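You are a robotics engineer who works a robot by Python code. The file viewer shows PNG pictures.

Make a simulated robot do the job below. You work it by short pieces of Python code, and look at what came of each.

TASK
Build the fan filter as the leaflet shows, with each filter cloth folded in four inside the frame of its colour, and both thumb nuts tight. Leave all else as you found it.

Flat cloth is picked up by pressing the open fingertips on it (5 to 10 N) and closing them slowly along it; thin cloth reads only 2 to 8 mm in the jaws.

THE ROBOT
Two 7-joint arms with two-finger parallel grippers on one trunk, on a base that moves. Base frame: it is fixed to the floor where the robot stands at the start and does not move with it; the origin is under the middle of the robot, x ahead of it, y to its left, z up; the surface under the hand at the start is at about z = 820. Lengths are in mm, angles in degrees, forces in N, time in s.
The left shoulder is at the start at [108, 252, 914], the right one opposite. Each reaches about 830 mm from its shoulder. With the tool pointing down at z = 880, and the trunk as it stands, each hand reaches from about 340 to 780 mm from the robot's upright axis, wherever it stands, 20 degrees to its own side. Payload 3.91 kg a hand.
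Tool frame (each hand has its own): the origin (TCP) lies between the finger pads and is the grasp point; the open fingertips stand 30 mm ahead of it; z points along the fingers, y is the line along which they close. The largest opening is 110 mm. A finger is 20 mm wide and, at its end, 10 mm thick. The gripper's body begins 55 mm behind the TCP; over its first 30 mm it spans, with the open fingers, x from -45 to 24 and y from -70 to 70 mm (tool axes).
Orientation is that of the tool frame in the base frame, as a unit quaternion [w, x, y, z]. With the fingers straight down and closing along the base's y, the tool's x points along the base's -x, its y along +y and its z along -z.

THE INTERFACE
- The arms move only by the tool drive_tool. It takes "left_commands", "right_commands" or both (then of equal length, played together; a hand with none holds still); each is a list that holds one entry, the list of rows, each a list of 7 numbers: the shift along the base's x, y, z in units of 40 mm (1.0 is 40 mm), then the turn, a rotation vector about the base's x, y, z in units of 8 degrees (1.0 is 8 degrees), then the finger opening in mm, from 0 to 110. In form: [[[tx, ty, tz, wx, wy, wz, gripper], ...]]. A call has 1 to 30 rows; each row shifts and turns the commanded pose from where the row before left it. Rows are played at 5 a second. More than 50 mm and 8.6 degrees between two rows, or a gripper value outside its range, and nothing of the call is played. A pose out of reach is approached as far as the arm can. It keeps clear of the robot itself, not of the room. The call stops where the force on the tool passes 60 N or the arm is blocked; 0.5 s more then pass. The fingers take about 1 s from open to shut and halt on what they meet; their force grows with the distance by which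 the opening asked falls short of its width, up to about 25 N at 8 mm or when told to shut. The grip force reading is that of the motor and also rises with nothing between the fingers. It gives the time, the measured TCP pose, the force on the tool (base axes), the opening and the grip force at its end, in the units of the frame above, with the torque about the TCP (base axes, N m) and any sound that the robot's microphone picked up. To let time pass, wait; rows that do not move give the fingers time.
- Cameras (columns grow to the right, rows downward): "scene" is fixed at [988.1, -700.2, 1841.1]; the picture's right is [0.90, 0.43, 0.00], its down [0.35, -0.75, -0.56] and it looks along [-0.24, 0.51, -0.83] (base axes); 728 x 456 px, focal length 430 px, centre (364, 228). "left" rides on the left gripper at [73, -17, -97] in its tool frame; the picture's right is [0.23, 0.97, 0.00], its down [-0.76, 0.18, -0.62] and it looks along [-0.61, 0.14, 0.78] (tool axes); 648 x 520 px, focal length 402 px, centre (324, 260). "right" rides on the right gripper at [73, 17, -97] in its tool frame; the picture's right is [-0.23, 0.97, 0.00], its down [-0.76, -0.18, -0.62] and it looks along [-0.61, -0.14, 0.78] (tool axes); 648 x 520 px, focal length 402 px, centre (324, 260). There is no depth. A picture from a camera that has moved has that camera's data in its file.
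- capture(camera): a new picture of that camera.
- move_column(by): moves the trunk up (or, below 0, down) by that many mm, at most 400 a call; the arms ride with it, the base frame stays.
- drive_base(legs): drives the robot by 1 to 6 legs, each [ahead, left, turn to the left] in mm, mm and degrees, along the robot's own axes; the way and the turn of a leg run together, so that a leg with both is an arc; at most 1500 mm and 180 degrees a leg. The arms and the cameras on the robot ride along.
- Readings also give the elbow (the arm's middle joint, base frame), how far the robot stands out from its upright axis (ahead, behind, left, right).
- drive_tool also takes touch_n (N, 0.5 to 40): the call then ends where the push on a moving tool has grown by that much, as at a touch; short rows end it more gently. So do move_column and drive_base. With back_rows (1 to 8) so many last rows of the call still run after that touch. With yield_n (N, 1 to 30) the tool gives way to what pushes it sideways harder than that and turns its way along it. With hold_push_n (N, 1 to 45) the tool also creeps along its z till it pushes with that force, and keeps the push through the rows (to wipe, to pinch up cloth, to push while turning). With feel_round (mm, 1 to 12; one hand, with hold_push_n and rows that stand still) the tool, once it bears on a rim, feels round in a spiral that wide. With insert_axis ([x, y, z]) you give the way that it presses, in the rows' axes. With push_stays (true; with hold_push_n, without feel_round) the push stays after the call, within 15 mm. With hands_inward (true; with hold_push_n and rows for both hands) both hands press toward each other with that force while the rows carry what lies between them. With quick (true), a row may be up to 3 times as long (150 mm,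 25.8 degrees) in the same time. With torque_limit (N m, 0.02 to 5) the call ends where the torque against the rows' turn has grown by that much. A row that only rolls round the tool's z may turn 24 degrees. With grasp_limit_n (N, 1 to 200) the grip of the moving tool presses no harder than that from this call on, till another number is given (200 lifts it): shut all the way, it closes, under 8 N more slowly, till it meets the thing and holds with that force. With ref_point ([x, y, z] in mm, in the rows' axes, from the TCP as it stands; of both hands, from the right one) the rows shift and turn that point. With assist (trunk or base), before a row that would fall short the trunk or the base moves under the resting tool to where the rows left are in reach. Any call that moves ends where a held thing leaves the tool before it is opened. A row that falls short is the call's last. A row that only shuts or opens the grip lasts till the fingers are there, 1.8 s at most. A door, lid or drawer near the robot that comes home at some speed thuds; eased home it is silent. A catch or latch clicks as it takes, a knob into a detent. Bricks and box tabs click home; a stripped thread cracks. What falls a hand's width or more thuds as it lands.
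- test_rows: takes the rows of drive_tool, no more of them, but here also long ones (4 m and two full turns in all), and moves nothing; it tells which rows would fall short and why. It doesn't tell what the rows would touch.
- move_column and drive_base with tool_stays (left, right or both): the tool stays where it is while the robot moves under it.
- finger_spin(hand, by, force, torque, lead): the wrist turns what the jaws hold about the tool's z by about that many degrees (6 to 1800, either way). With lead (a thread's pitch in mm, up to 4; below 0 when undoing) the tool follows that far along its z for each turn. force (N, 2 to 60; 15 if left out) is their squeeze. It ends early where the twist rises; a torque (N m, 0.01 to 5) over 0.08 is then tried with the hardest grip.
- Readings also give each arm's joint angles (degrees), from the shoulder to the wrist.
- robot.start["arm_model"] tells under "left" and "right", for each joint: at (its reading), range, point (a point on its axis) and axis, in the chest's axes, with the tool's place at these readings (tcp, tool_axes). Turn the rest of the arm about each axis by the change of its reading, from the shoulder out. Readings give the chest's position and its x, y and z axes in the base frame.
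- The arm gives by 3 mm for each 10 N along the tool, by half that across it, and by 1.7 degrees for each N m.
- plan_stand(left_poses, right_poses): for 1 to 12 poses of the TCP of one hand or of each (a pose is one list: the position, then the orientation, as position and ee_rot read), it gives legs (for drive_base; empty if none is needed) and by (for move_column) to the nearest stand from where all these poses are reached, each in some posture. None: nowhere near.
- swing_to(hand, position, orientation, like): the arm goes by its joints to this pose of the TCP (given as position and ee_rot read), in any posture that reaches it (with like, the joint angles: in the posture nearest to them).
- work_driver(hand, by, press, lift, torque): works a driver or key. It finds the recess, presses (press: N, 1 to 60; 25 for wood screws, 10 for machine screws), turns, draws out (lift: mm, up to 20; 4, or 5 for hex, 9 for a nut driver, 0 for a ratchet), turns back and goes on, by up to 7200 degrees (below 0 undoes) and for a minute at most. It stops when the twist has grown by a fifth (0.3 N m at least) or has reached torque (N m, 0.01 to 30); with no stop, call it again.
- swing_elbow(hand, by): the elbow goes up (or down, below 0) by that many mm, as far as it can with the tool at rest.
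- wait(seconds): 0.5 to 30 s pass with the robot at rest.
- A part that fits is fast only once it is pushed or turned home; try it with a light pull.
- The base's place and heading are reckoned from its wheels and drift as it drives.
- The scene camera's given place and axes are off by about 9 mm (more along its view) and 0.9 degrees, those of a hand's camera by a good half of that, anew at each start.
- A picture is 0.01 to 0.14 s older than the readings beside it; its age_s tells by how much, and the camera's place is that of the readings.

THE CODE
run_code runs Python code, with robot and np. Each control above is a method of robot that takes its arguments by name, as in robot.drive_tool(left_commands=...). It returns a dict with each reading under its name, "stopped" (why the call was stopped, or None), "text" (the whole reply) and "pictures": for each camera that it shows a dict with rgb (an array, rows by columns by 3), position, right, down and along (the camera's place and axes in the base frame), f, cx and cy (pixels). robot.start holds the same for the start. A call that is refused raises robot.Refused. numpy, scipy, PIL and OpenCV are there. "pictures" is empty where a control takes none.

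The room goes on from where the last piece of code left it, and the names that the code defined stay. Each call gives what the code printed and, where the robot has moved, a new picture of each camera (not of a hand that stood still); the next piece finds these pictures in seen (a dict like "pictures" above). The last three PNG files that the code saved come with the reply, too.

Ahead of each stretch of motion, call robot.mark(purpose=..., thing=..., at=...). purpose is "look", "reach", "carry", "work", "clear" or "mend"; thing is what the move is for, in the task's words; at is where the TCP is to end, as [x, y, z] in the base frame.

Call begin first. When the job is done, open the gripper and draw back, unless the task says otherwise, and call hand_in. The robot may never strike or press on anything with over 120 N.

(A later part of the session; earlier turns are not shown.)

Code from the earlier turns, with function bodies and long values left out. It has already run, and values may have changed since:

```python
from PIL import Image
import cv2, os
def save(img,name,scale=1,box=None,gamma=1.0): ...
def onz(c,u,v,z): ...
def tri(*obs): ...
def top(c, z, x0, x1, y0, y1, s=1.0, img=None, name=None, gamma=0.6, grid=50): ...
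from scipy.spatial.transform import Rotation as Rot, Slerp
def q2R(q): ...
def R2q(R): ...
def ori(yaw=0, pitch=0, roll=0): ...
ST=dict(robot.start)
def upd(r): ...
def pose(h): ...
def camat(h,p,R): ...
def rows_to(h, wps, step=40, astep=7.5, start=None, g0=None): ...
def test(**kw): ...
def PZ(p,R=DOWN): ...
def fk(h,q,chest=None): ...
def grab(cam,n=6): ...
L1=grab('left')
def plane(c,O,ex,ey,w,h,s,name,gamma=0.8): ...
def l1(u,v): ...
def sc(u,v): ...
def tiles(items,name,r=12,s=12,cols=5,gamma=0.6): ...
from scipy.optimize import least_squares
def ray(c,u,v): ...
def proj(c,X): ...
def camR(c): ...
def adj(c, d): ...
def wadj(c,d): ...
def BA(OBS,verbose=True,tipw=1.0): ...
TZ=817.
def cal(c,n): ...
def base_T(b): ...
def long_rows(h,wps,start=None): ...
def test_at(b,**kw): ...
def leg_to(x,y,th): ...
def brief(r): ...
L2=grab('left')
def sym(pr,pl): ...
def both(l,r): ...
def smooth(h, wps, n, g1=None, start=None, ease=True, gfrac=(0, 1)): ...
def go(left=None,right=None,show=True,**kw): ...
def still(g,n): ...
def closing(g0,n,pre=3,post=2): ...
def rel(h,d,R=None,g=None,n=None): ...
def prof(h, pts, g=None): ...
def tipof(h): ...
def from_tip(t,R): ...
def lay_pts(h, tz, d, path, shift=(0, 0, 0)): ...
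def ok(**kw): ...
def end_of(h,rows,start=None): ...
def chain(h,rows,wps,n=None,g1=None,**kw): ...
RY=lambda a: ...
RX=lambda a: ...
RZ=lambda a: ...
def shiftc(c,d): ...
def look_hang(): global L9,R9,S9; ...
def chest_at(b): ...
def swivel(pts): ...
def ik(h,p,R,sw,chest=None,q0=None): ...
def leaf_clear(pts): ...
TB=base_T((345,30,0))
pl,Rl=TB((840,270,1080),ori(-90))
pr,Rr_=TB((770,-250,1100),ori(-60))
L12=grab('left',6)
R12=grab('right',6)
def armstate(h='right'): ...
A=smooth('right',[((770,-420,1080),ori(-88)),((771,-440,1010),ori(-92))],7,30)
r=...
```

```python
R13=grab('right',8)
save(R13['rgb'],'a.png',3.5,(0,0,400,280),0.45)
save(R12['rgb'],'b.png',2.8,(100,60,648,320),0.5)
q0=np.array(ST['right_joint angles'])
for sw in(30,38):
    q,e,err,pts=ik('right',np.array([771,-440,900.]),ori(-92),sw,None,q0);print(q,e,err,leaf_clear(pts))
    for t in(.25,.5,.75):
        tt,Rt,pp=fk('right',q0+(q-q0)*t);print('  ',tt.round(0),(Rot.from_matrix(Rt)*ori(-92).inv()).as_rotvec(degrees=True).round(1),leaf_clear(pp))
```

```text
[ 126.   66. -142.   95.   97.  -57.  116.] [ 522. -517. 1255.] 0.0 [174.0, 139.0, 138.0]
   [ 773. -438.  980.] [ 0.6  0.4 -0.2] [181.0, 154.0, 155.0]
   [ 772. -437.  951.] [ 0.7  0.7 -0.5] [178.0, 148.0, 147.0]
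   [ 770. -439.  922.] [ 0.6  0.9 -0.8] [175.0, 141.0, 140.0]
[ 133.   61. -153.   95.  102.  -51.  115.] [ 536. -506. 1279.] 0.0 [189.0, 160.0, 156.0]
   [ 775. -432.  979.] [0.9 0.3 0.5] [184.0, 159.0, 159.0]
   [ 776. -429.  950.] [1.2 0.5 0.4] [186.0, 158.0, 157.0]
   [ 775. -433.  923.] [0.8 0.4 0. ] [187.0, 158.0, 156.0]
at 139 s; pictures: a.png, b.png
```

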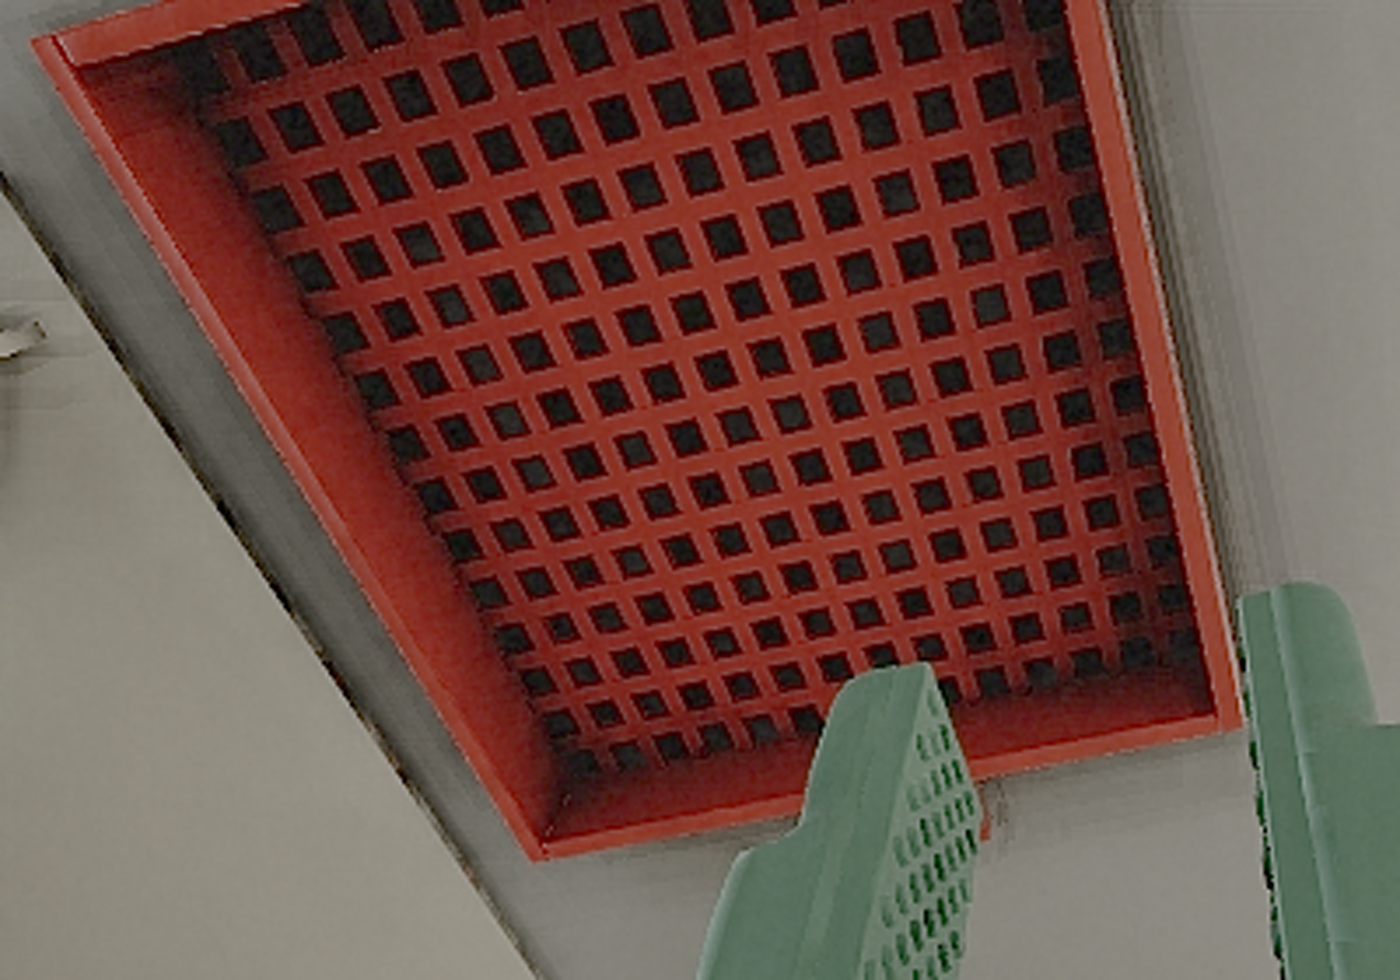

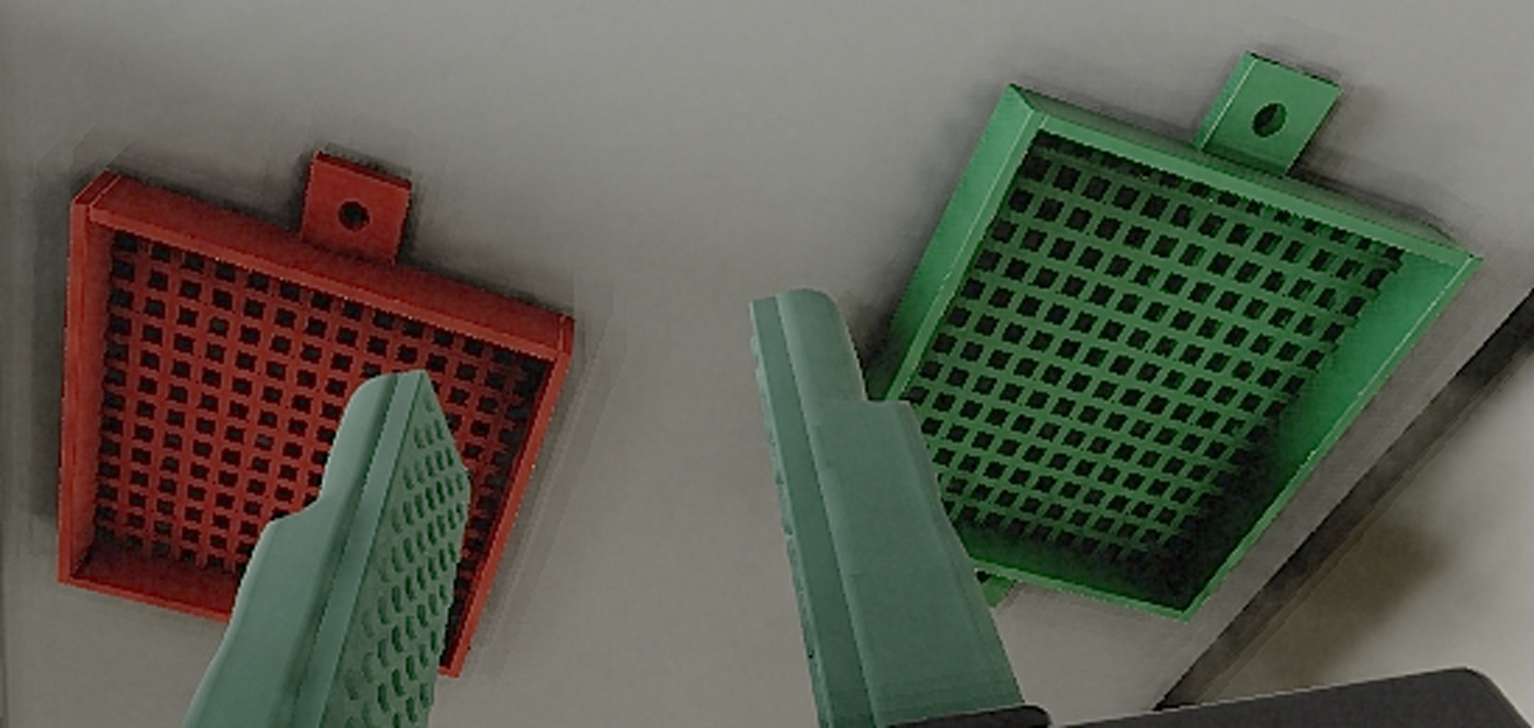

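```python
def zz(u,v,s,o=(0,0)): return (o[0]+(u+.5)/s-.5,o[1]+(v+.5)/s-.5)
c12=cal(R12,'right');c13=cal(R13,'right')
def mp(kind,sx,sy,g):
    a,H,t,d,e=g
    return {'to':(sx*a,sy*a,H),'bo':(sx*a,sy*a,0),'ti':(sx*(a-t),sy*(a-t),H),'h':(0,sy*d,e)}[kind]
ob=[('r',c13,'to',-1,1,zz(31,40,3.5)),('r',c13,'to',-1,-1,zz(532,861,3.5)),('r',c13,'to',1,-1,zz(1242,725,3.5)),('r',c13,'ti',-1,1,zz(76,66,3.5)),('r',c13,'ti',1,-1,zz(1215,712,3.5)),('r',c13,'ti',-1,-1,zz(545,846,3.5))]
o2=(100,60)
ob+=[('r',c12,k,sx,sy,zz(u,v,2.8,o2)) for k,sx,sy,u,v in[('to',-1,1,72,201),('bo',-1,1,105,171),('to',1,1,573,348),('bo',1,1,572,316),('to',-1,-1,59,579),('to',1,-1,459,678),('h',0,1,353,215)]]
ob+=[('g',c12,k,sx,sy,zz(u,v,2.8,o2)) for k,sx,sy,u,v in[('to',-1,1,1034,106),('bo',-1,1,1014,85),('to',1,1,1482,258),('to',1,-1,1187,621),('h',0,1,1269,120)]]
def f(x):
    g=x[:5];r=[]
    for w,c,k,sx,sy,uv in ob:
        q=x[5:8] if w=='r' else x[8:11]
        X=RZ(q[2]).apply(mp(k,sx,sy,g))+[q[0],q[1],x[11]]
        r+=list((proj(wadj(c,x[12:18]) if c is c12 else c,X)-uv)/.5)
    return np.r_[r,x[12:18]/[1.5,1.5,1.5,.2,.2,.2],(g[4]-6)/1,(g[3]-98.3)/.5]
o=least_squares(f,np.r_[82,31,5,98,6,693,-438,-2,975,-320,0,822,np.zeros(6)]);print(o.x.round(1));print((o.fun*.5).round(1))
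FG=o.x[:5];FR=o.x[5:8];FGr=o.x[8:11];ZR=o.x[11]
print(RZ(FR[2]).apply([FG[0]-FG[2]/2,0,0])+[*FR[:2],ZR])
```

```text
[ 8.320e+01  2.580e+01  4.600e+00  9.810e+01  5.900e+00  6.960e+02
 -4.377e+02 -2.100e+00  9.784e+02 -3.210e+02 -1.000e-01  8.226e+02
  1.600e+00  4.000e-01  2.000e+00  1.000e-01 -3.000e-01 -2.000e-01]
[ 0.2  0.5 -0.   0.4  0.1 -0.2 -0.   0.2  0.7 -0.5 -1.3 -0.8  0.5 -0.7
 -0.7 -0.  -0.5  0.9  0.8  0.4 -0.   0.5  0.  -0.8  0.  -0.3  0.3  0.5
 -0.7 -0.7  0.2  0.3  0.1 -0.2  0.2  0.2  0.5  0.1  0.7  0.3 -0.7 -0.4
 -0.1 -0.2]
[ 776.83079242 -440.61432019  822.55377772]
at 139 s; pictures: none, as the robot has not moved
```

```python
q,e,err,pts=ik('right',np.array([776.8,-440.6,893.]),ori(-92.1),32,None,q0);print(q)
robot.mark(purpose='reach',thing='red frame',at=[777,-441,860])
r=upd(robot.swing_to(hand='right',position=[776.8,-440.6,893.],orientation=R2q(ori(-92.1)),like=[float(x) for x in q]));brief(r);armstate()
R14=grab('right',6)
def draw_frame(c,x,y,yaw,z,name,scale=2,gamma=0.5,Rm=None,box=None):
    im=(255*(np.clip(c['rgb'],0,255)/255)**gamma).astype(np.uint8);im=cv2.resize(im,None,fx=scale,fy=scale,interpolation=cv2.INTER_CUBIC)
    Rm=RZ(yaw) if Rm is None else Rm
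    def line(Pm,col):
        Pm=np.array(Pm,float);Pm=np.vstack([np.linspace(a,b,12) for a,b in zip(Pm,Pm[1:])])
        uv=(proj(c,Rm.apply(Pm)+[x,y,z])+.5)*scale
        cv2.polylines(im,[(uv*16).astype(np.int32)],False,col,1,cv2.LINE_AA,4)
    a,H,t,d,e=FG
    for aa in(a,a-t): line([(aa,aa,H),(aa,-aa,H),(-aa,-aa,H),(-aa,aa,H),(aa,aa,H)],(0,255,255))
    for s in(1,-1): line([(4.7*np.cos(w),s*d+4.7*np.sin(w),e) for w in np.linspace(0,2*np.pi,17)],(255,255,0))
    if box: im=im[int(box[1]*scale):int(box[3]*scale),int(box[0]*scale):int(box[2]*scale)]
    Image.fromarray(im).save(name)
draw_frame(cal(R14,'right'),*FR,ZR,'a.png')
```

```text
[ 126.   64. -143.   93.   98.  -55.  115.]
t 140.7 stopped: None
left [833.8, 271.1, 1079.7] ypr [-90.2   0.2  -0.1] F [1.7, -1.7, 0.8] T [0.26, 0.23, 0.0] w 60.3 0.1 el [624.1, 498.2, 1264.0] q [116, 45, -96, 98, 98, -90, -38]
right [777.1, -441.1, 893.1] ypr [-91.9   0.   -0.2] F [-1.1, 1.6, 0.0] T [-0.18, -0.17, 0.03] w 30.8 0.0 el [526.2, -515.8, 1245.0] q [123, 66, -138, 94, 96, -58, 115]
swivel 29.0 leaflet [163.0, 133.0, 133.0]
at 141 s; pictures: scene, right, a.png
```

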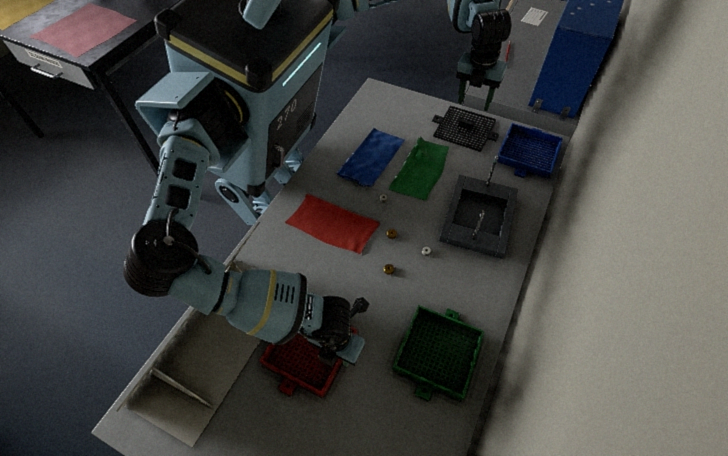

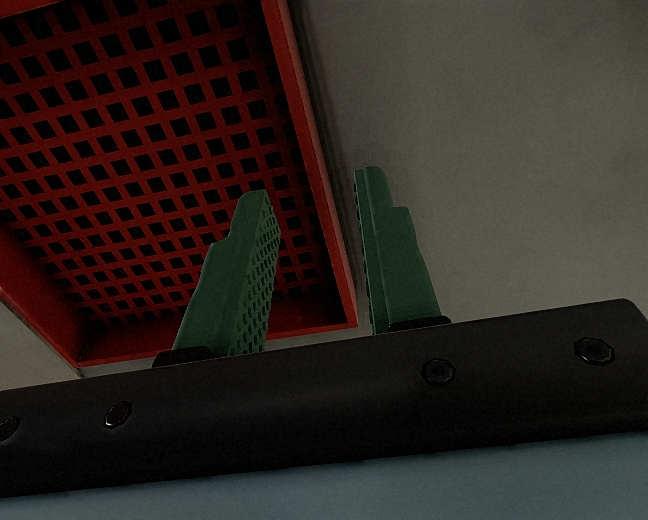

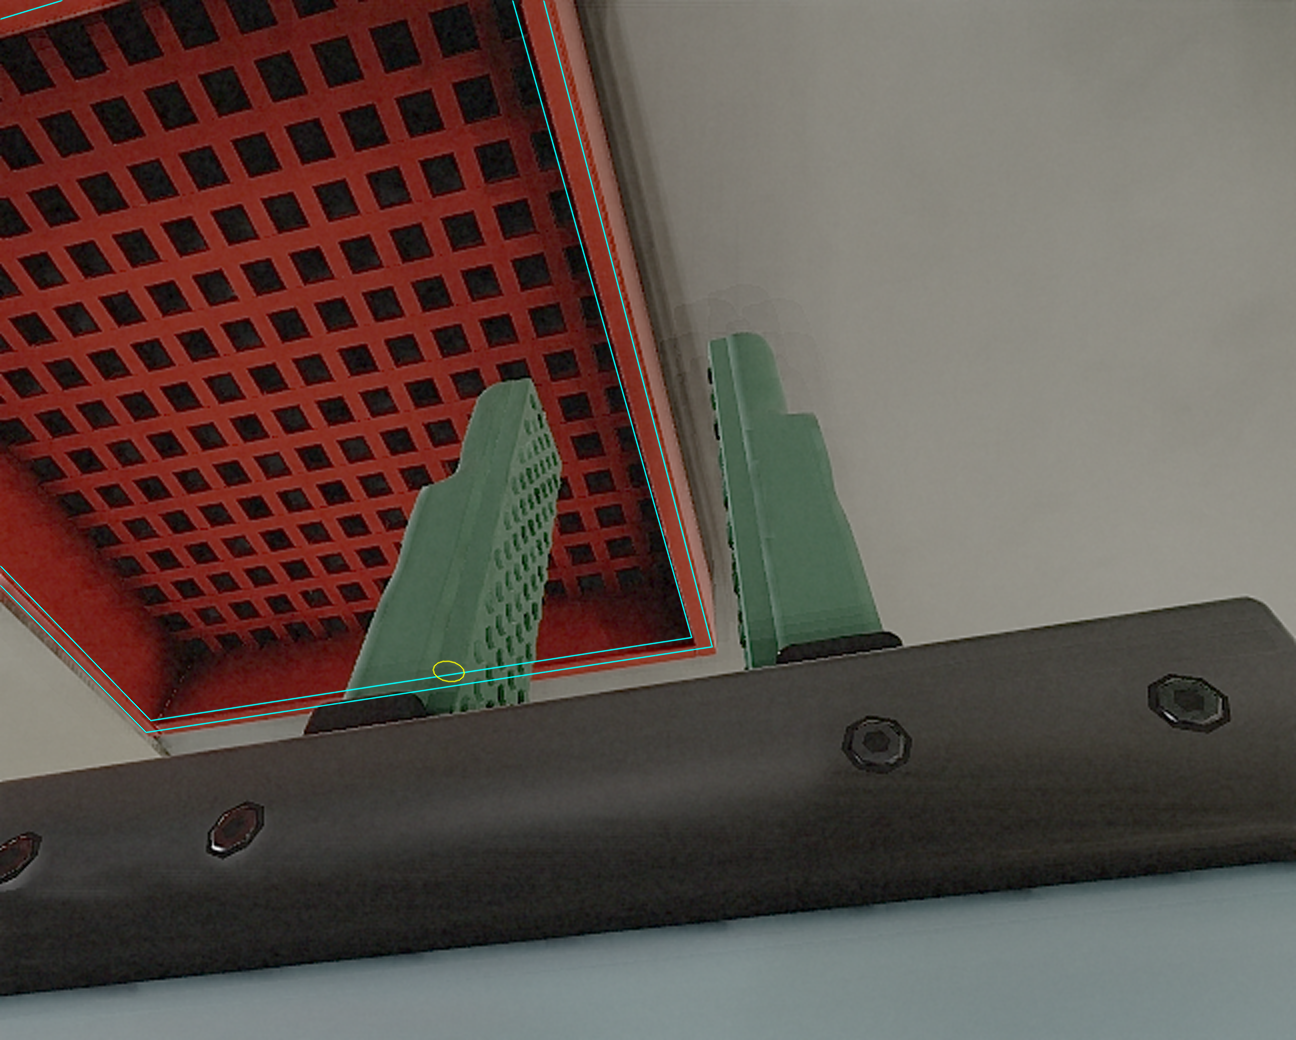

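```python
r=go(right=rows_to('right',[((777,-443,861),ori(-92.1),22,1)]));armstate()
pts=fk('right',ST['right_joint angles'])[2]
if min(leaf_clear(pts))>105 and r['right_ft_force'][2]<5:
    r=go(right=still(0,1));armstate()
    R15=grab('right',6)
    draw_frame(cal(R15,'right'),FR[0],FR[1]-2,FR[2],ZR,'a.png')
```

```text
t 141.5 stopped: None
left [833.5, 271.3, 1079.5] ypr [-90.2   0.2  -0.2] F [1.6, -1.7, 1.0] T [0.26, 0.22, 0.0] w 60.3 0.0 el [624.0, 496.9, 1265.0] q [116, 45, -96, 98, 98, -90, -38]
right [776.6, -442.6, 861.5] ypr [-91.9   0.1  -0.1] F [-0.8, 2.2, 0.3] T [-0.26, -0.12, 0.03] w 21.8 0.1 el [532.1, -514.0, 1225.1] q [114, 65, -132, 90, 94, -55, 115]
["right joints allow a turn about the tool's z of: [50.0, -280.0]"]
swivel 29.0 leaflet [143.0, 114.0, 115.0]
t 142.3 stopped: None
left [833.8, 271.0, 1079.4] ypr [-90.2   0.2  -0.2] F [1.5, -1.5, 1.1] T [0.22, 0.2, 0.0] w 60.3 0.1 el [624.0, 496.9, 1265.0] q [116, 45, -96, 98, 98, -90, -38]
right [776.7, -442.8, 861.3] ypr [-92.4  -0.    0. ] F [-1.2, 2.0, 0.1] T [-0.24, -0.21, 0.03] w 4.3 24.6 el [530.9, -513.8, 1224.8] q [114, 65, -132, 90, 94, -55, 115]
['left_mean force: [1.55, -1.71, 1.01]', 'right_mean force: [-1.14, 1.88, -0.04]', "right joints allow a turn about the tool's z of: [50.0, -280.0]"]
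swivel 29.0 leaflet [143.0, 114.0, 115.0]
at 142 s; pictures: scene, right, a.png
```

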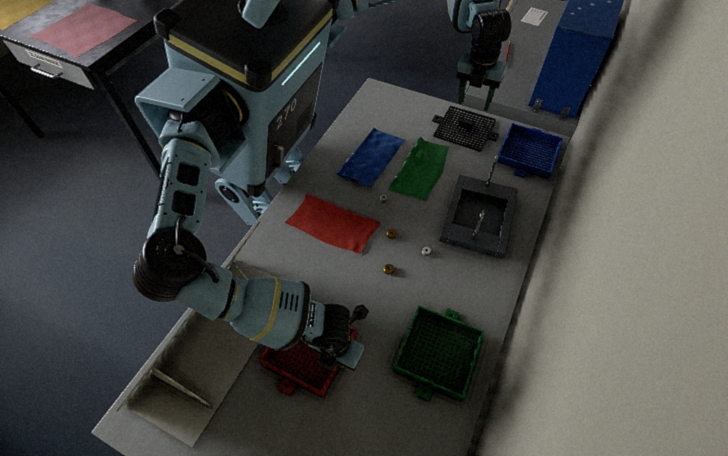

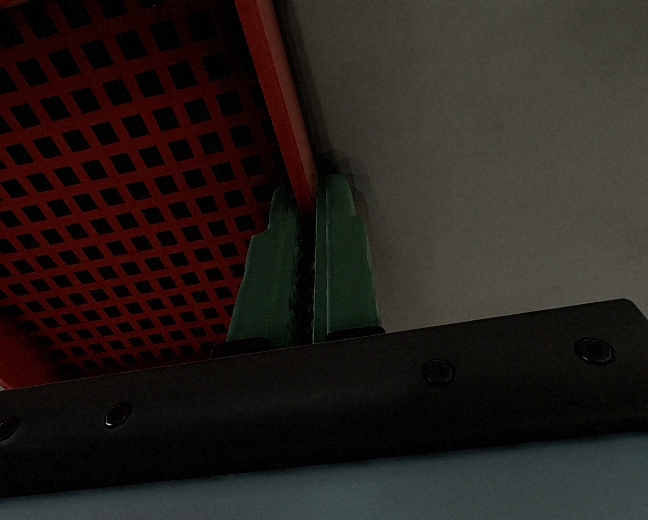

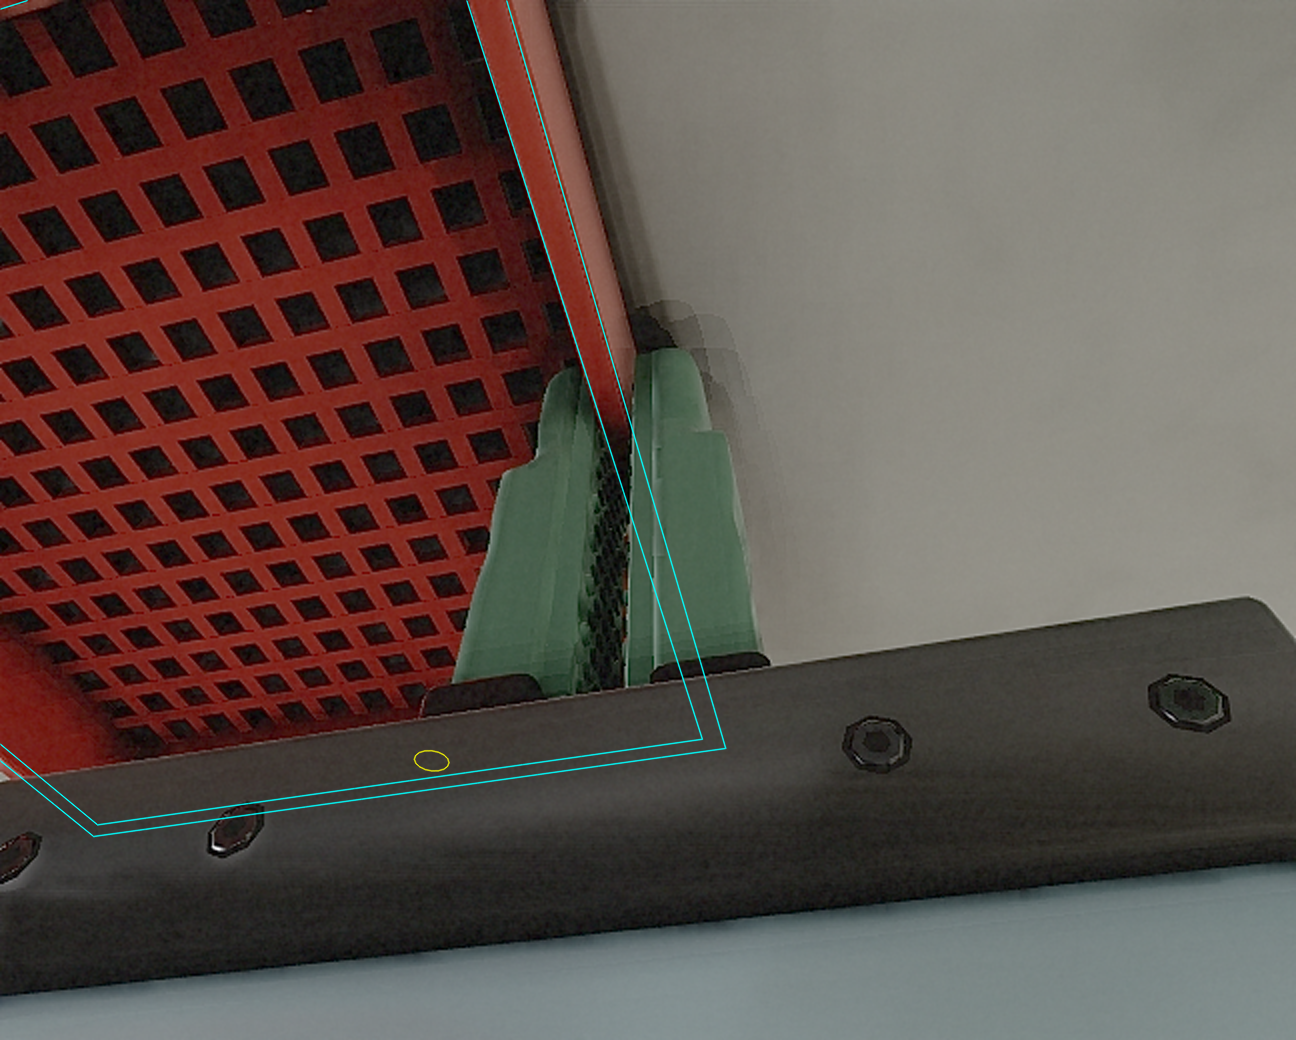

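```python
p,R=pose('right')
FH={}
FH['red']=(R.inv().apply(np.array([FR[0],FR[1]-2.5,ZR])-p),R.inv()*RZ(FR[2]));print(FH['red'][0])
rows=prof('right',[(p+[0,0,8],R),(p+[2,0,32],R),(p+[6,2,70],R)],0)
rows=chain('right',rows,[((800,-420,1050),ori(-80)),((830,-200,1050),ori(0)),((865,20,1045),ori(90)),((869.5,93.5,1030),ori(95.3))],27,0)
Lr=smooth('left',[((920,292,1040),RX(-20)*ori(-90))],12,110)
A=both(Lr,rows)
print(max(np.linalg.norm(x[3:6])*8 for x in rows),max(np.linalg.norm(x[:3])*40 for x in rows))
if ok(**A):
    robot.mark(purpose='carry',thing='red frame',at=[870,94,1030])
    r=go(**A);armstate()
    L16=grab('left',8);R16=grab('right',6);S16=grab('scene',8)
    save(L16['rgb'],'a.png',3,(100,0,600,420),0.6)
    save(S16['rgb'],'b.png',6,(420,120,580,270),0.6)
```

```text
[ -0.8446679  -80.72759545  38.74622228]
7.37751105348972 38.26225293941798
t 149.5 stopped: None
left [920.2, 293.8, 1040.3] ypr [-90.   20.1  -0.2] F [2.3, -2.2, 0.0] T [0.29, 0.28, -0.1] w 108.4 0.2 el [638.1, 483.3, 1218.1] q [105, 42, -89, 72, 107, -81, -62]
right [869.9, 93.1, 1029.3] ypr [95.6 -0.1  0.4] F [0.5, -1.1, -1.2] T [0.14, 0.18, -0.02] w 4.3 24.8 el [697.8, -161.1, 1245.8] q [111, -6, -100, 57, 100, -84, -34]
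["left joints allow a turn about the tool's z of: [110.0, -240.0]", "right joints allow a turn about the tool's z of: [210.0, -130.0]"]
swivel 11.0 leaflet [186.0, 264.0, 348.0]
at 149 s; pictures: scene, right, left, a.png, b.png
```

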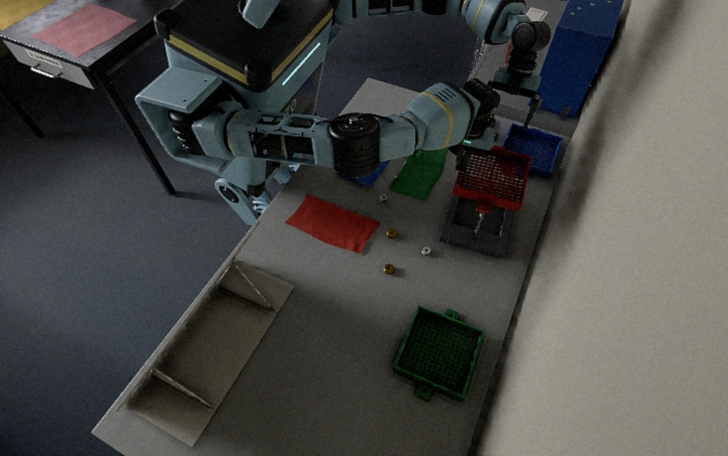

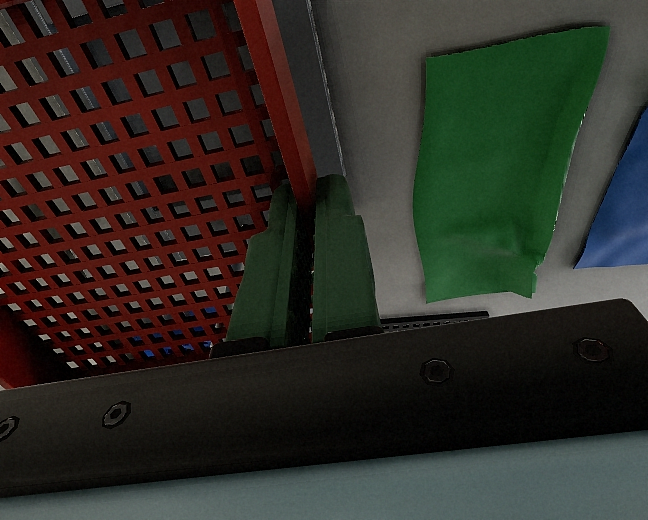

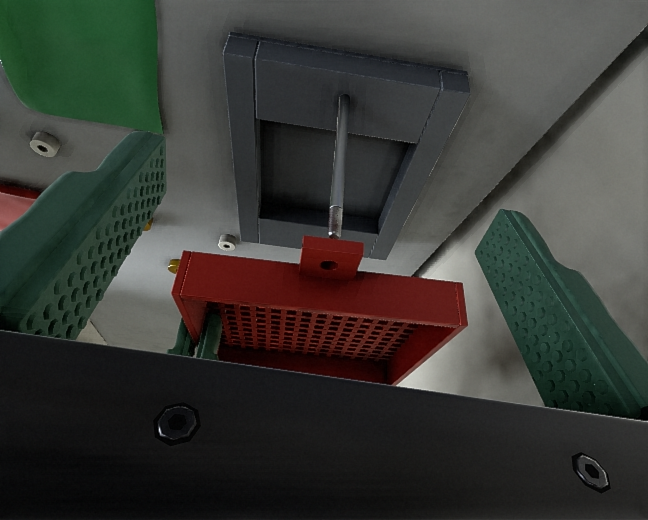

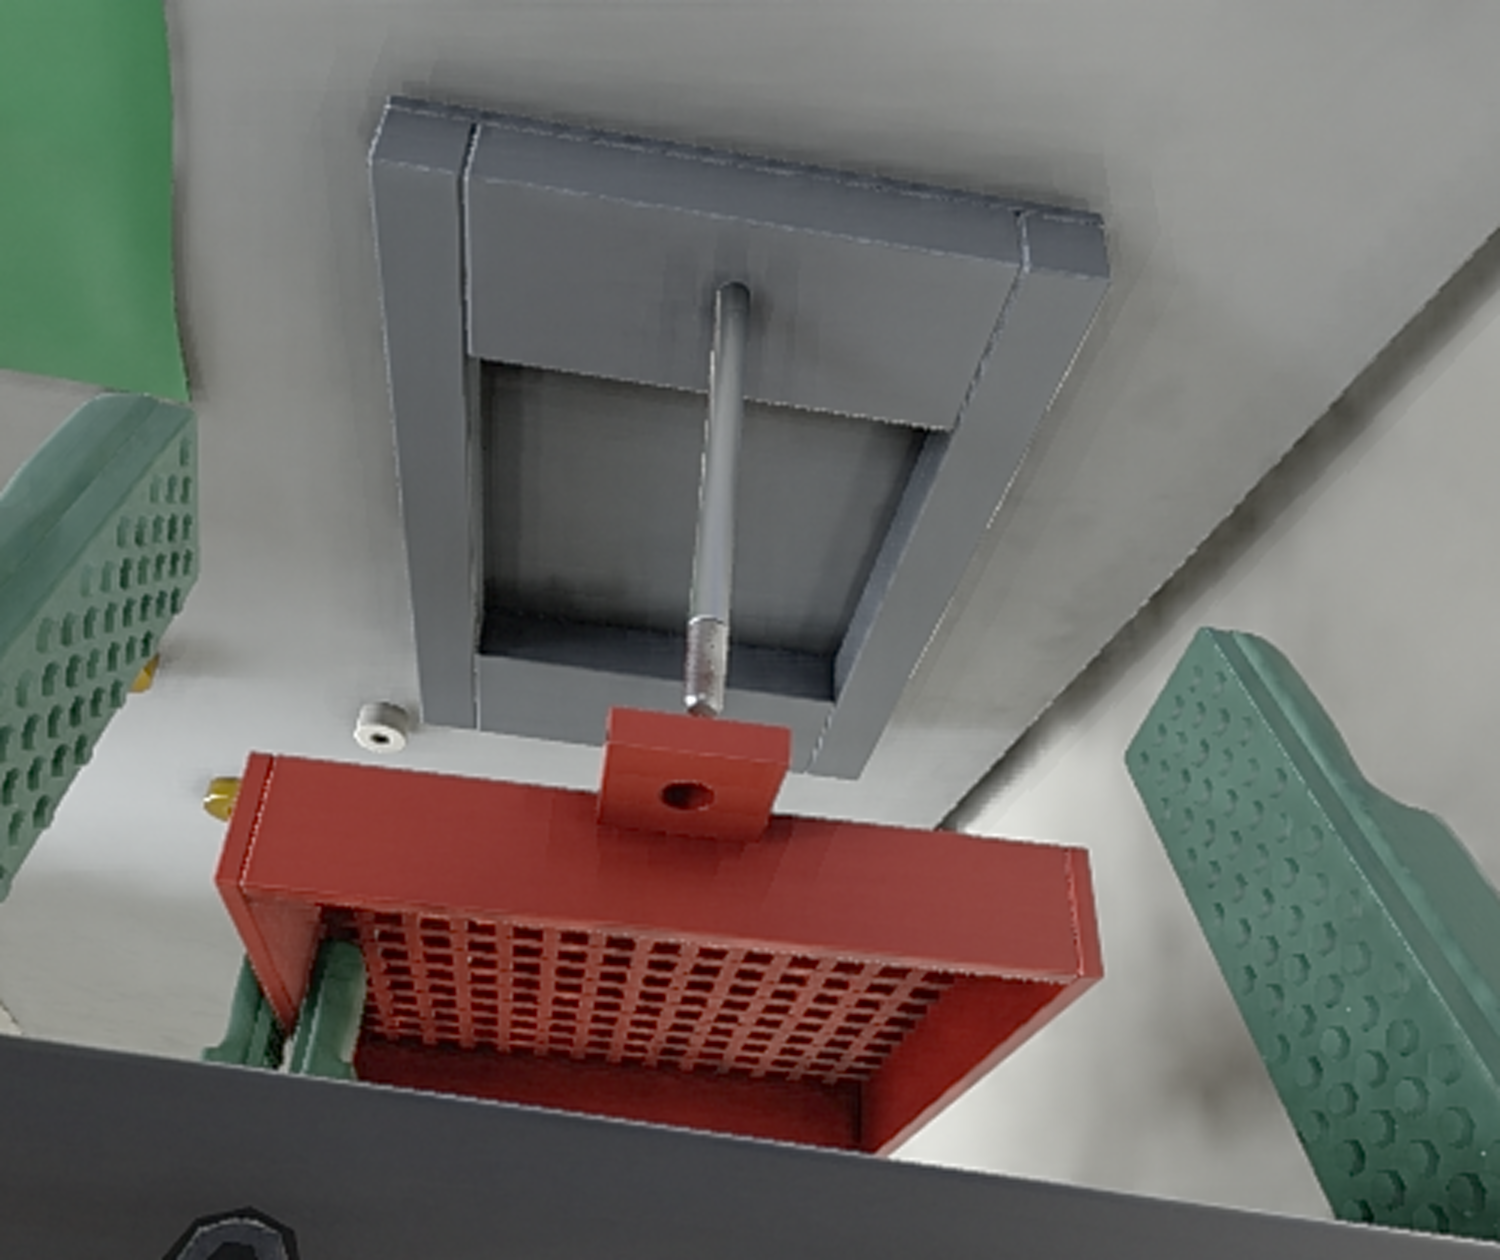

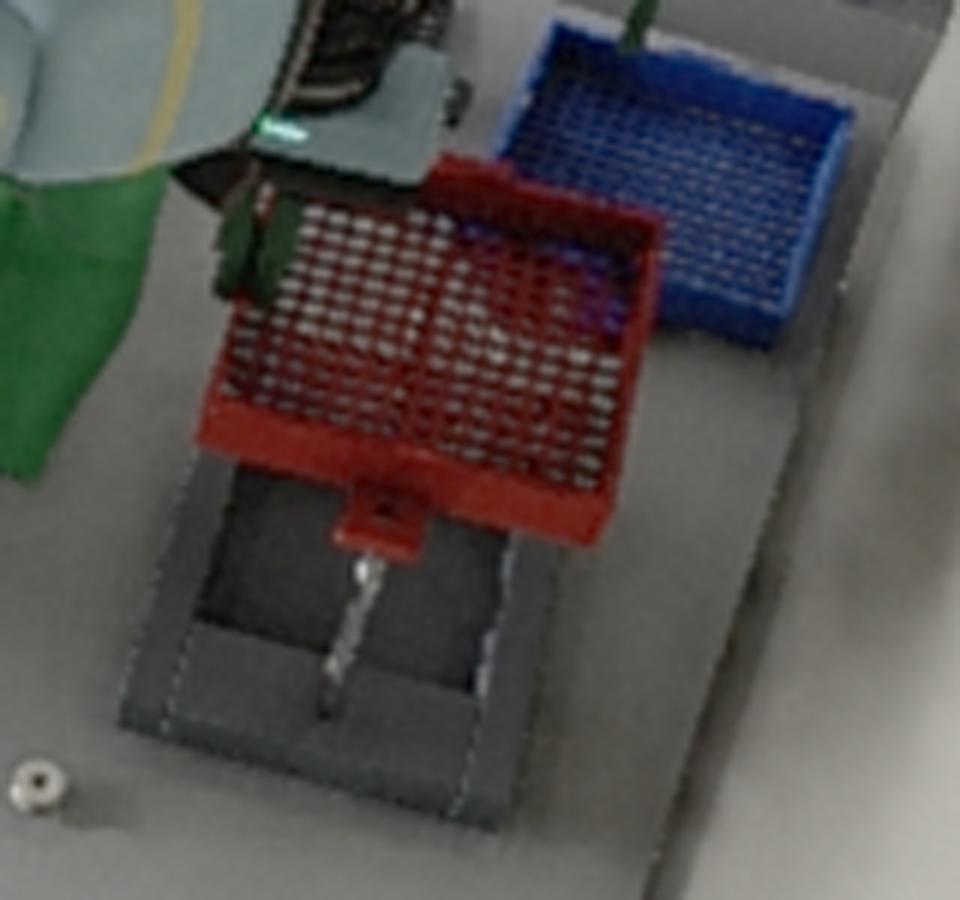

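```python
cL=cal(L16,'left');cS=cal(S16,'scene');cL12=cal(L12,'left')
oL=(100,0);oS=(420,120)
PB={'L':[('to',-1,1,369,158),('to',1,1,1110,278),('to',-1,-1,424,724),('to',1,-1,859,779),('op',-1,1,469,356),('op',1,1,949,431),('op',-1,-1,477,655),('op',1,-1,834,701),('ft',0,1,734,294),('tp',0,1,702,703),('bo',-1,1,390,96),('bo',1,1,1102,213)]}
PF={'L':[('bo',-1,1,249,753),('to',-1,1,216,880),('bo',1,1,1089,849),('to',1,1,1104,976),('h',0,1,688,796),('fl',1,-1,862,1083),('eb',-1,1,610,709),('eb',1,1,790,729),('et',-1,1,606,743),('et',1,1,790,761)],
    'S':[('bo',-1,-1,196,442),('bo',1,-1,598,548),('to',1,1,663,215),('h',0,-1,386,509)]}
it=[(L16,*zz(u,v,3,oL),k) for k,sx,sy,u,v in PB['L']+PF['L']]
tiles(it,'a.png',r=8,s=14,cols=6)
it=[(S16,*zz(u,v,6,oS),k) for k,sx,sy,u,v in PF['S']+[('tp',0,0,367,568),('ft',0,0,326,712),('to',0,0,128,700),('bo',0,0,118,724),('bo',0,0,497,830)]]
it+=[(L12,u,v) for u,v in[(328.5,129),(525,164),(302,325),(376,322),(424.5,173.5),(344,195),(325,296)]]
tiles(it,'b.png',r=8,s=14,cols=6)
```

```text
at 149 s; pictures: a.png, b.png
```

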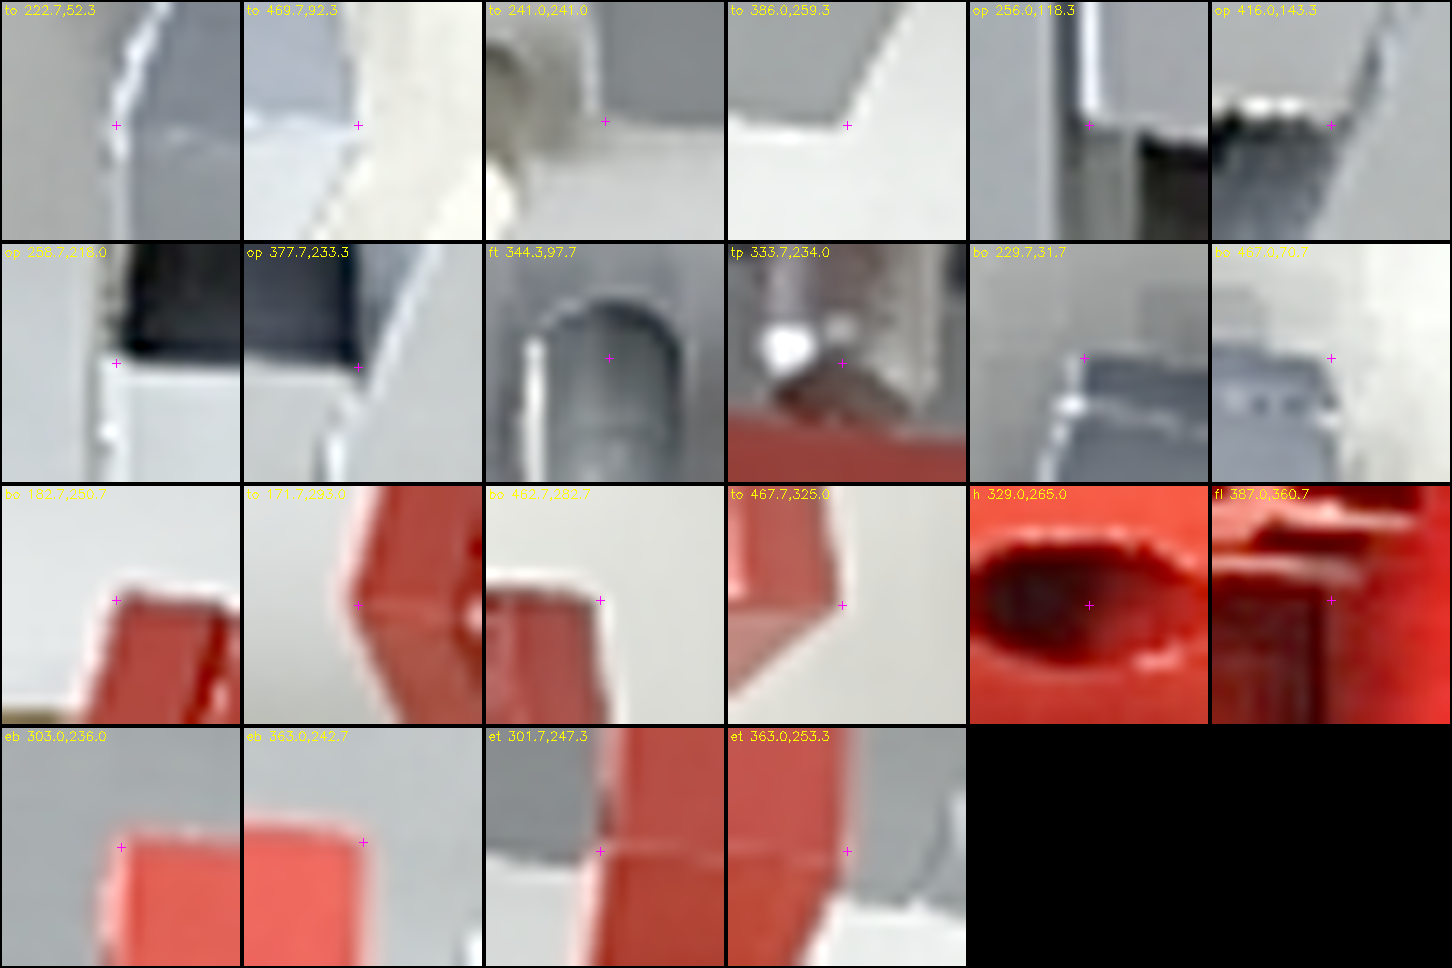

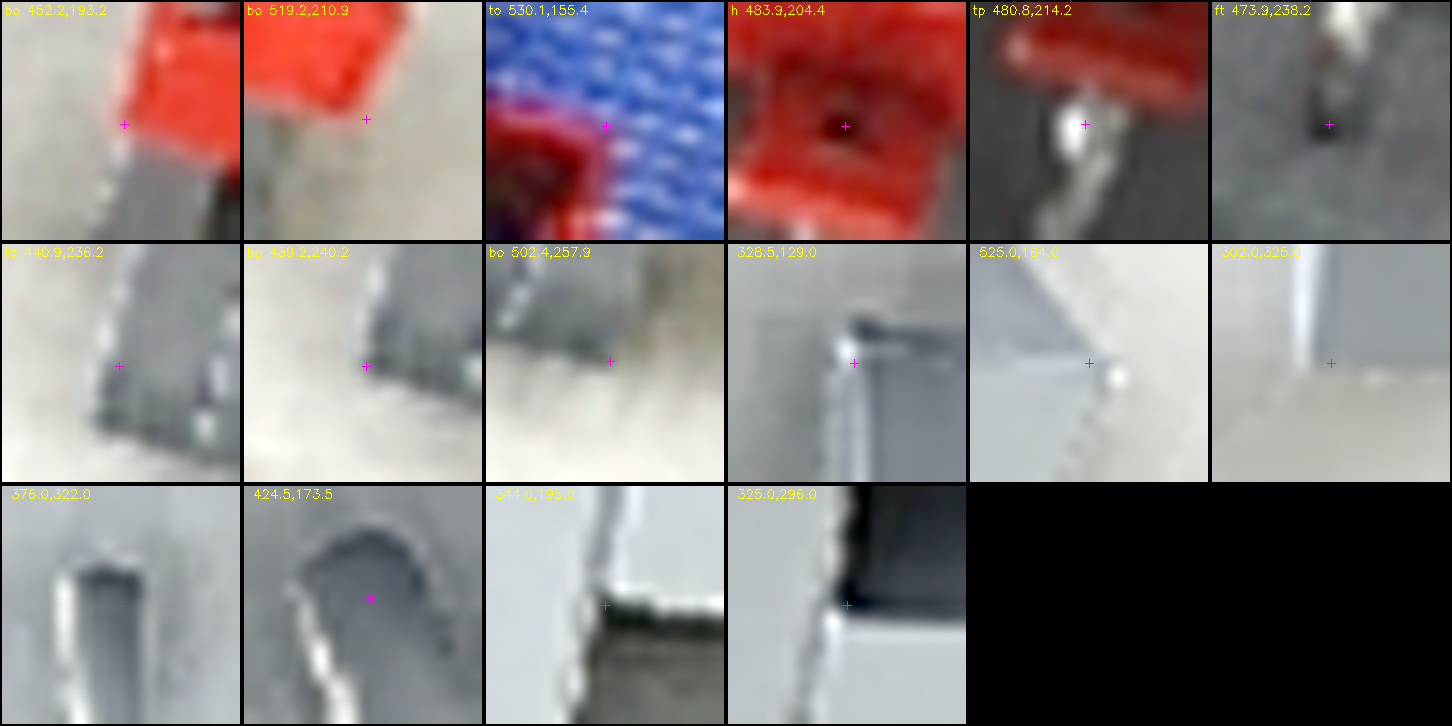

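```python
def bp(k,sx,sy,b):
    Wb,Lb,wo,lo,Hb,Hs,d=b
    return np.array({'to':(sx*Wb,sy*Lb,0),'bo':(sx*Wb,sy*Lb,-Hb),'op':(sx*wo,sy*lo,0),'ft':(0,sy*d,0),'tp':(0,sy*d,Hs)}[k],float)
def fp(k,sx,sy,g):
    a,H,t,d,e,ew,el=g
    return np.array({'to':(sx*a,sy*a,H),'bo':(sx*a,sy*a,0),'ti':(sx*(a-t),sy*(a-t),H),'h':(0,sy*d,e),'fl':(sx*(a-t),sy*(a-t),3),'eb':(sx*ew,sy*el,0),'et':(sx*ew,sy*el,e)}[k],float)
cL1=cal(L1,'left');cL2=cal(L2,'left')
BOBS={'L':[(k,sx,sy,zz(u,v,3,oL)) for k,sx,sy,u,v in PB['L'] if k not in('tp',)]+[('tp',0,1,(333.8,235.3))],
 'L12':[('to',-1,1,(328,128)),('to',1,1,(526.8,164.6)),('to',-1,-1,(300,325.4)),('ft',0,-1,(375.8,322)),('ft',0,1,(424.2,173.3)),('op',-1,1,(343.8,194.6)),('op',-1,-1,(324.5,296.6))],
 'S':[('tp',0,-1,(481.2,212.2)),('ft',0,-1,(474,237.7)),('bo',-1,-1,(439.2,240.2)),('bo',1,-1,(502.4,258.1)),('tp',0,1,(496.4,157.1)),('ft',0,1,(487.1,184.1)),('to',-1,1,zz(520,419,4,(330,70))),('to',1,1,zz(751,476,4,(330,70))),('op',-1,1,zz(527,475,4,(330,70))),('op',1,1,zz(711,516,4,(330,70))),('op',-1,-1,zz(490,612,4,(330,70))),('op',1,-1,zz(676,660,4,(330,70)))],
 'L1':[('tp',0,1,(274.3,360)),('ft',0,1,(280,304.3)),('ft',0,-1,(170.3,293.3))]}
FOBS={'L':[(k,sx,sy,zz(u,v,3,oL)) for k,sx,sy,u,v in PF['L']],'S':[(k,sx,sy,zz(u,v,6,oS)) for k,sx,sy,u,v in PF['S']]}
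CS={'L':cL,'L12':cL12,'S':cS,'L1':cL1}
def f(x):
    b=x[:7];g=x[7:14];B=x[14:18];F=x[18:24];r=[]
    W=lambda X:RZ(B[3]).apply(X)+B[:3]
    C={'L':wadj(cL,np.r_[0,0,0,x[24:26],0]),'L12':wadj(cL12,x[26:32]),'S':wadj(cS,x[32:38]),'L1':wadj(cL1,x[38:44])}
    for n,o_ in BOBS.items():
        for k,sx,sy,uv in o_: r+=list((proj(C[n],W(bp(k,sx,sy,b)))-uv)/(.5 if k!='tp' else 1))
    Rf=Rot.from_rotvec(np.radians(F[3:6]))
    for n,o_ in FOBS.items():
        for k,sx,sy,uv in o_: r+=list((proj(C[n],W(Rf.apply(fp(k,sx,sy,g))+F[:3]))-uv)/(.5 if k!='fl' else 2))
    return np.r_[r,(g[:5]-FG)/[.3,.6,.3,.3,.5],(b[6]-g[3])/.05,x[24:26]/.3,x[26:32]/[1.5,1.5,1.5,.25,.25,.25],x[32:38]/[15,15,3,.3,.3,1],x[38:44]/[15,15,3,.3,.3,1],F[3:5]/1.]
x0=np.r_[85,122,65,65,30,118,98,FG,16,113,942,101,850,5.3,0,0,140,0,0,0,np.zeros(20)]
o=least_squares(f,x0,loss='soft_l1',f_scale=2);x=o.x
np.set_printoptions(suppress=True,linewidth=170)
print('base dims',x[:7].round(1),'frame dims',x[7:14].round(1));print('base',x[14:18].round(2));print('frame in base',x[18:24].round(2));print(x[24:].round(1));print(o.fun.round(1))
cov=np.linalg.inv(o.jac.T@o.jac);print(np.sqrt(np.diag(cov))[18:24].round(2))
BD=x[:7].copy();FD=x[7:14].copy();BL=x[14:18].copy();F0=x[18:24].copy();SADJ=x[32:38].copy();LADJ=x[24:26].copy()
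```

```text
base dims [ 87.2 118.7  65.3  66.5  24.9 122.5  98.2] frame dims [ 83.   26.6   4.6  98.1   6.6  15.9 113.6]
base [947.43  98.92 842.53   5.01]
frame in base [ -0.73   3.29 137.22   0.48   0.81   0.35]
[  0.2  -0.6   2.6  -0.6  -0.2   0.4  -0.1   0.  -11.9 -13.8   0.5   0.1   0.3  -0.4  -8.9  -5.   -0.4   0.1   0.1  -0.1]
[-0.6  0.   1.1  0.2  0.6 -0.5 -1.4  0.8  0.6  0.7  1.  -0.6  0.7 -1.4  0.3  0.3 -0.8  0.3 -0.1 -0.2 -0.8  0.2 -1.  -0.4  1.4 18.2  2.3 -0.5  0.3 -0.  -2.  -1.7 -1.9
 -1.   0.5  0.2 -0.8  0.2  1.2 -1.3 -1.5  0.4 -0.3  0.1 -0.6 -0.9 -0.3 -0.7 -0.9  3.  -1.  -1.4  0.4 -1.8  2.3 -0.8 -0.3  0.8  0.4  0.1  1.6  1.1 -1.1 -0.2  0.6  0.
 -0.   0.   0.7  0.8 -1.  -0.2  0.2  0.6  0.3 -0.7 -0.6 -0.5  0.3  0.1  0.  -0.3  0.2  0.6  0.3 -1.3 -0.2  1.  -0.5  0.4 -1.2 -0.9  1.1  0.6  0.7  0.8 -0.7  1.3  0.
  0.2  1.6  0.1  0.7 -1.9  1.7 -0.4 -0.2  1.6 -0.5  0.  -0.8 -0.9  0.2  0.4  0.9 -0.4 -0.6 -0.3 -0.1  0.3  0.2 -0.1  0.5  0.8]
[0.43 0.87 0.83 0.48 0.18 0.18]
at 149 s; pictures: none, as the robot has not moved
```

```python
BOBS['L12']=BOBS['L12'][1:]
o=least_squares(f,x,loss='soft_l1',f_scale=2);x=o.x;print(x[:24].round(2))
BD=x[:7].copy();FD=x[7:14].copy();BL=x[14:18].copy();F0=x[18:24].copy();SADJ=x[32:38].copy();LADJ=x[24:26].copy()
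def corrected(h,key,F,dz):
    # new tool pose that takes the held part's offset F (base-plate axes) out
    p,R=pose(h);c=p+R.apply(FH[key][0])
    Rb=RZ(BL[3]);dR=Rot.from_rotvec(-np.radians(Rb.apply(F[3:6])))
    c2=c-Rb.apply([F[0],F[1],0])+[0,0,dz]
    return c2+dR.apply(p-c),dR*R
p1,R1_=corrected('right','red',F0,-8);print(p1)
robot.mark(purpose='work',thing='red frame',at=[float(p1[0]),float(p1[1]),893])
r=go(right=prof('right',[(p1,R1_)]+[(p1+[0,0,-z],R1_) for z in(4,8,12,16,20,24)],0),touch_n=4)
L17=grab('left',6);save(L17['rgb'],'a.png',4,(170,130,500,390),0.6)
```

```text
[ 87.11 118.53  65.38  66.49  24.95 122.47  98.17  82.93  26.57   4.59  98.17   6.66  15.85 113.56 947.5   99.13 842.82   5.    -0.77   3.18 137.11   0.44   0.78   0.36]
[ 870.34384763   90.74199331 1020.2055459 ]
t 151.5 stopped: None
left [920.2, 293.9, 1040.2] ypr [-90.   20.1  -0.2] F [2.5, -2.2, 0.1] T [0.29, 0.31, -0.11] w 108.4 0.0 el [639.0, 484.0, 1217.2] q [105, 42, -89, 72, 107, -81, -62]
right [870.1, 90.7, 996.1] ypr [95.1 -0.4 -0.6] F [0.2, 0.1, -1.7] T [-0.03, 0.13, 0.0] w 4.3 25.0 el [699.2, -163.2, 1232.1] q [109, -5, -103, 58, 99, -80, -33]
["right joints allow a turn about the tool's z of: [210.0, -140.0]"]
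at 151 s; pictures: scene, right, a.png
```

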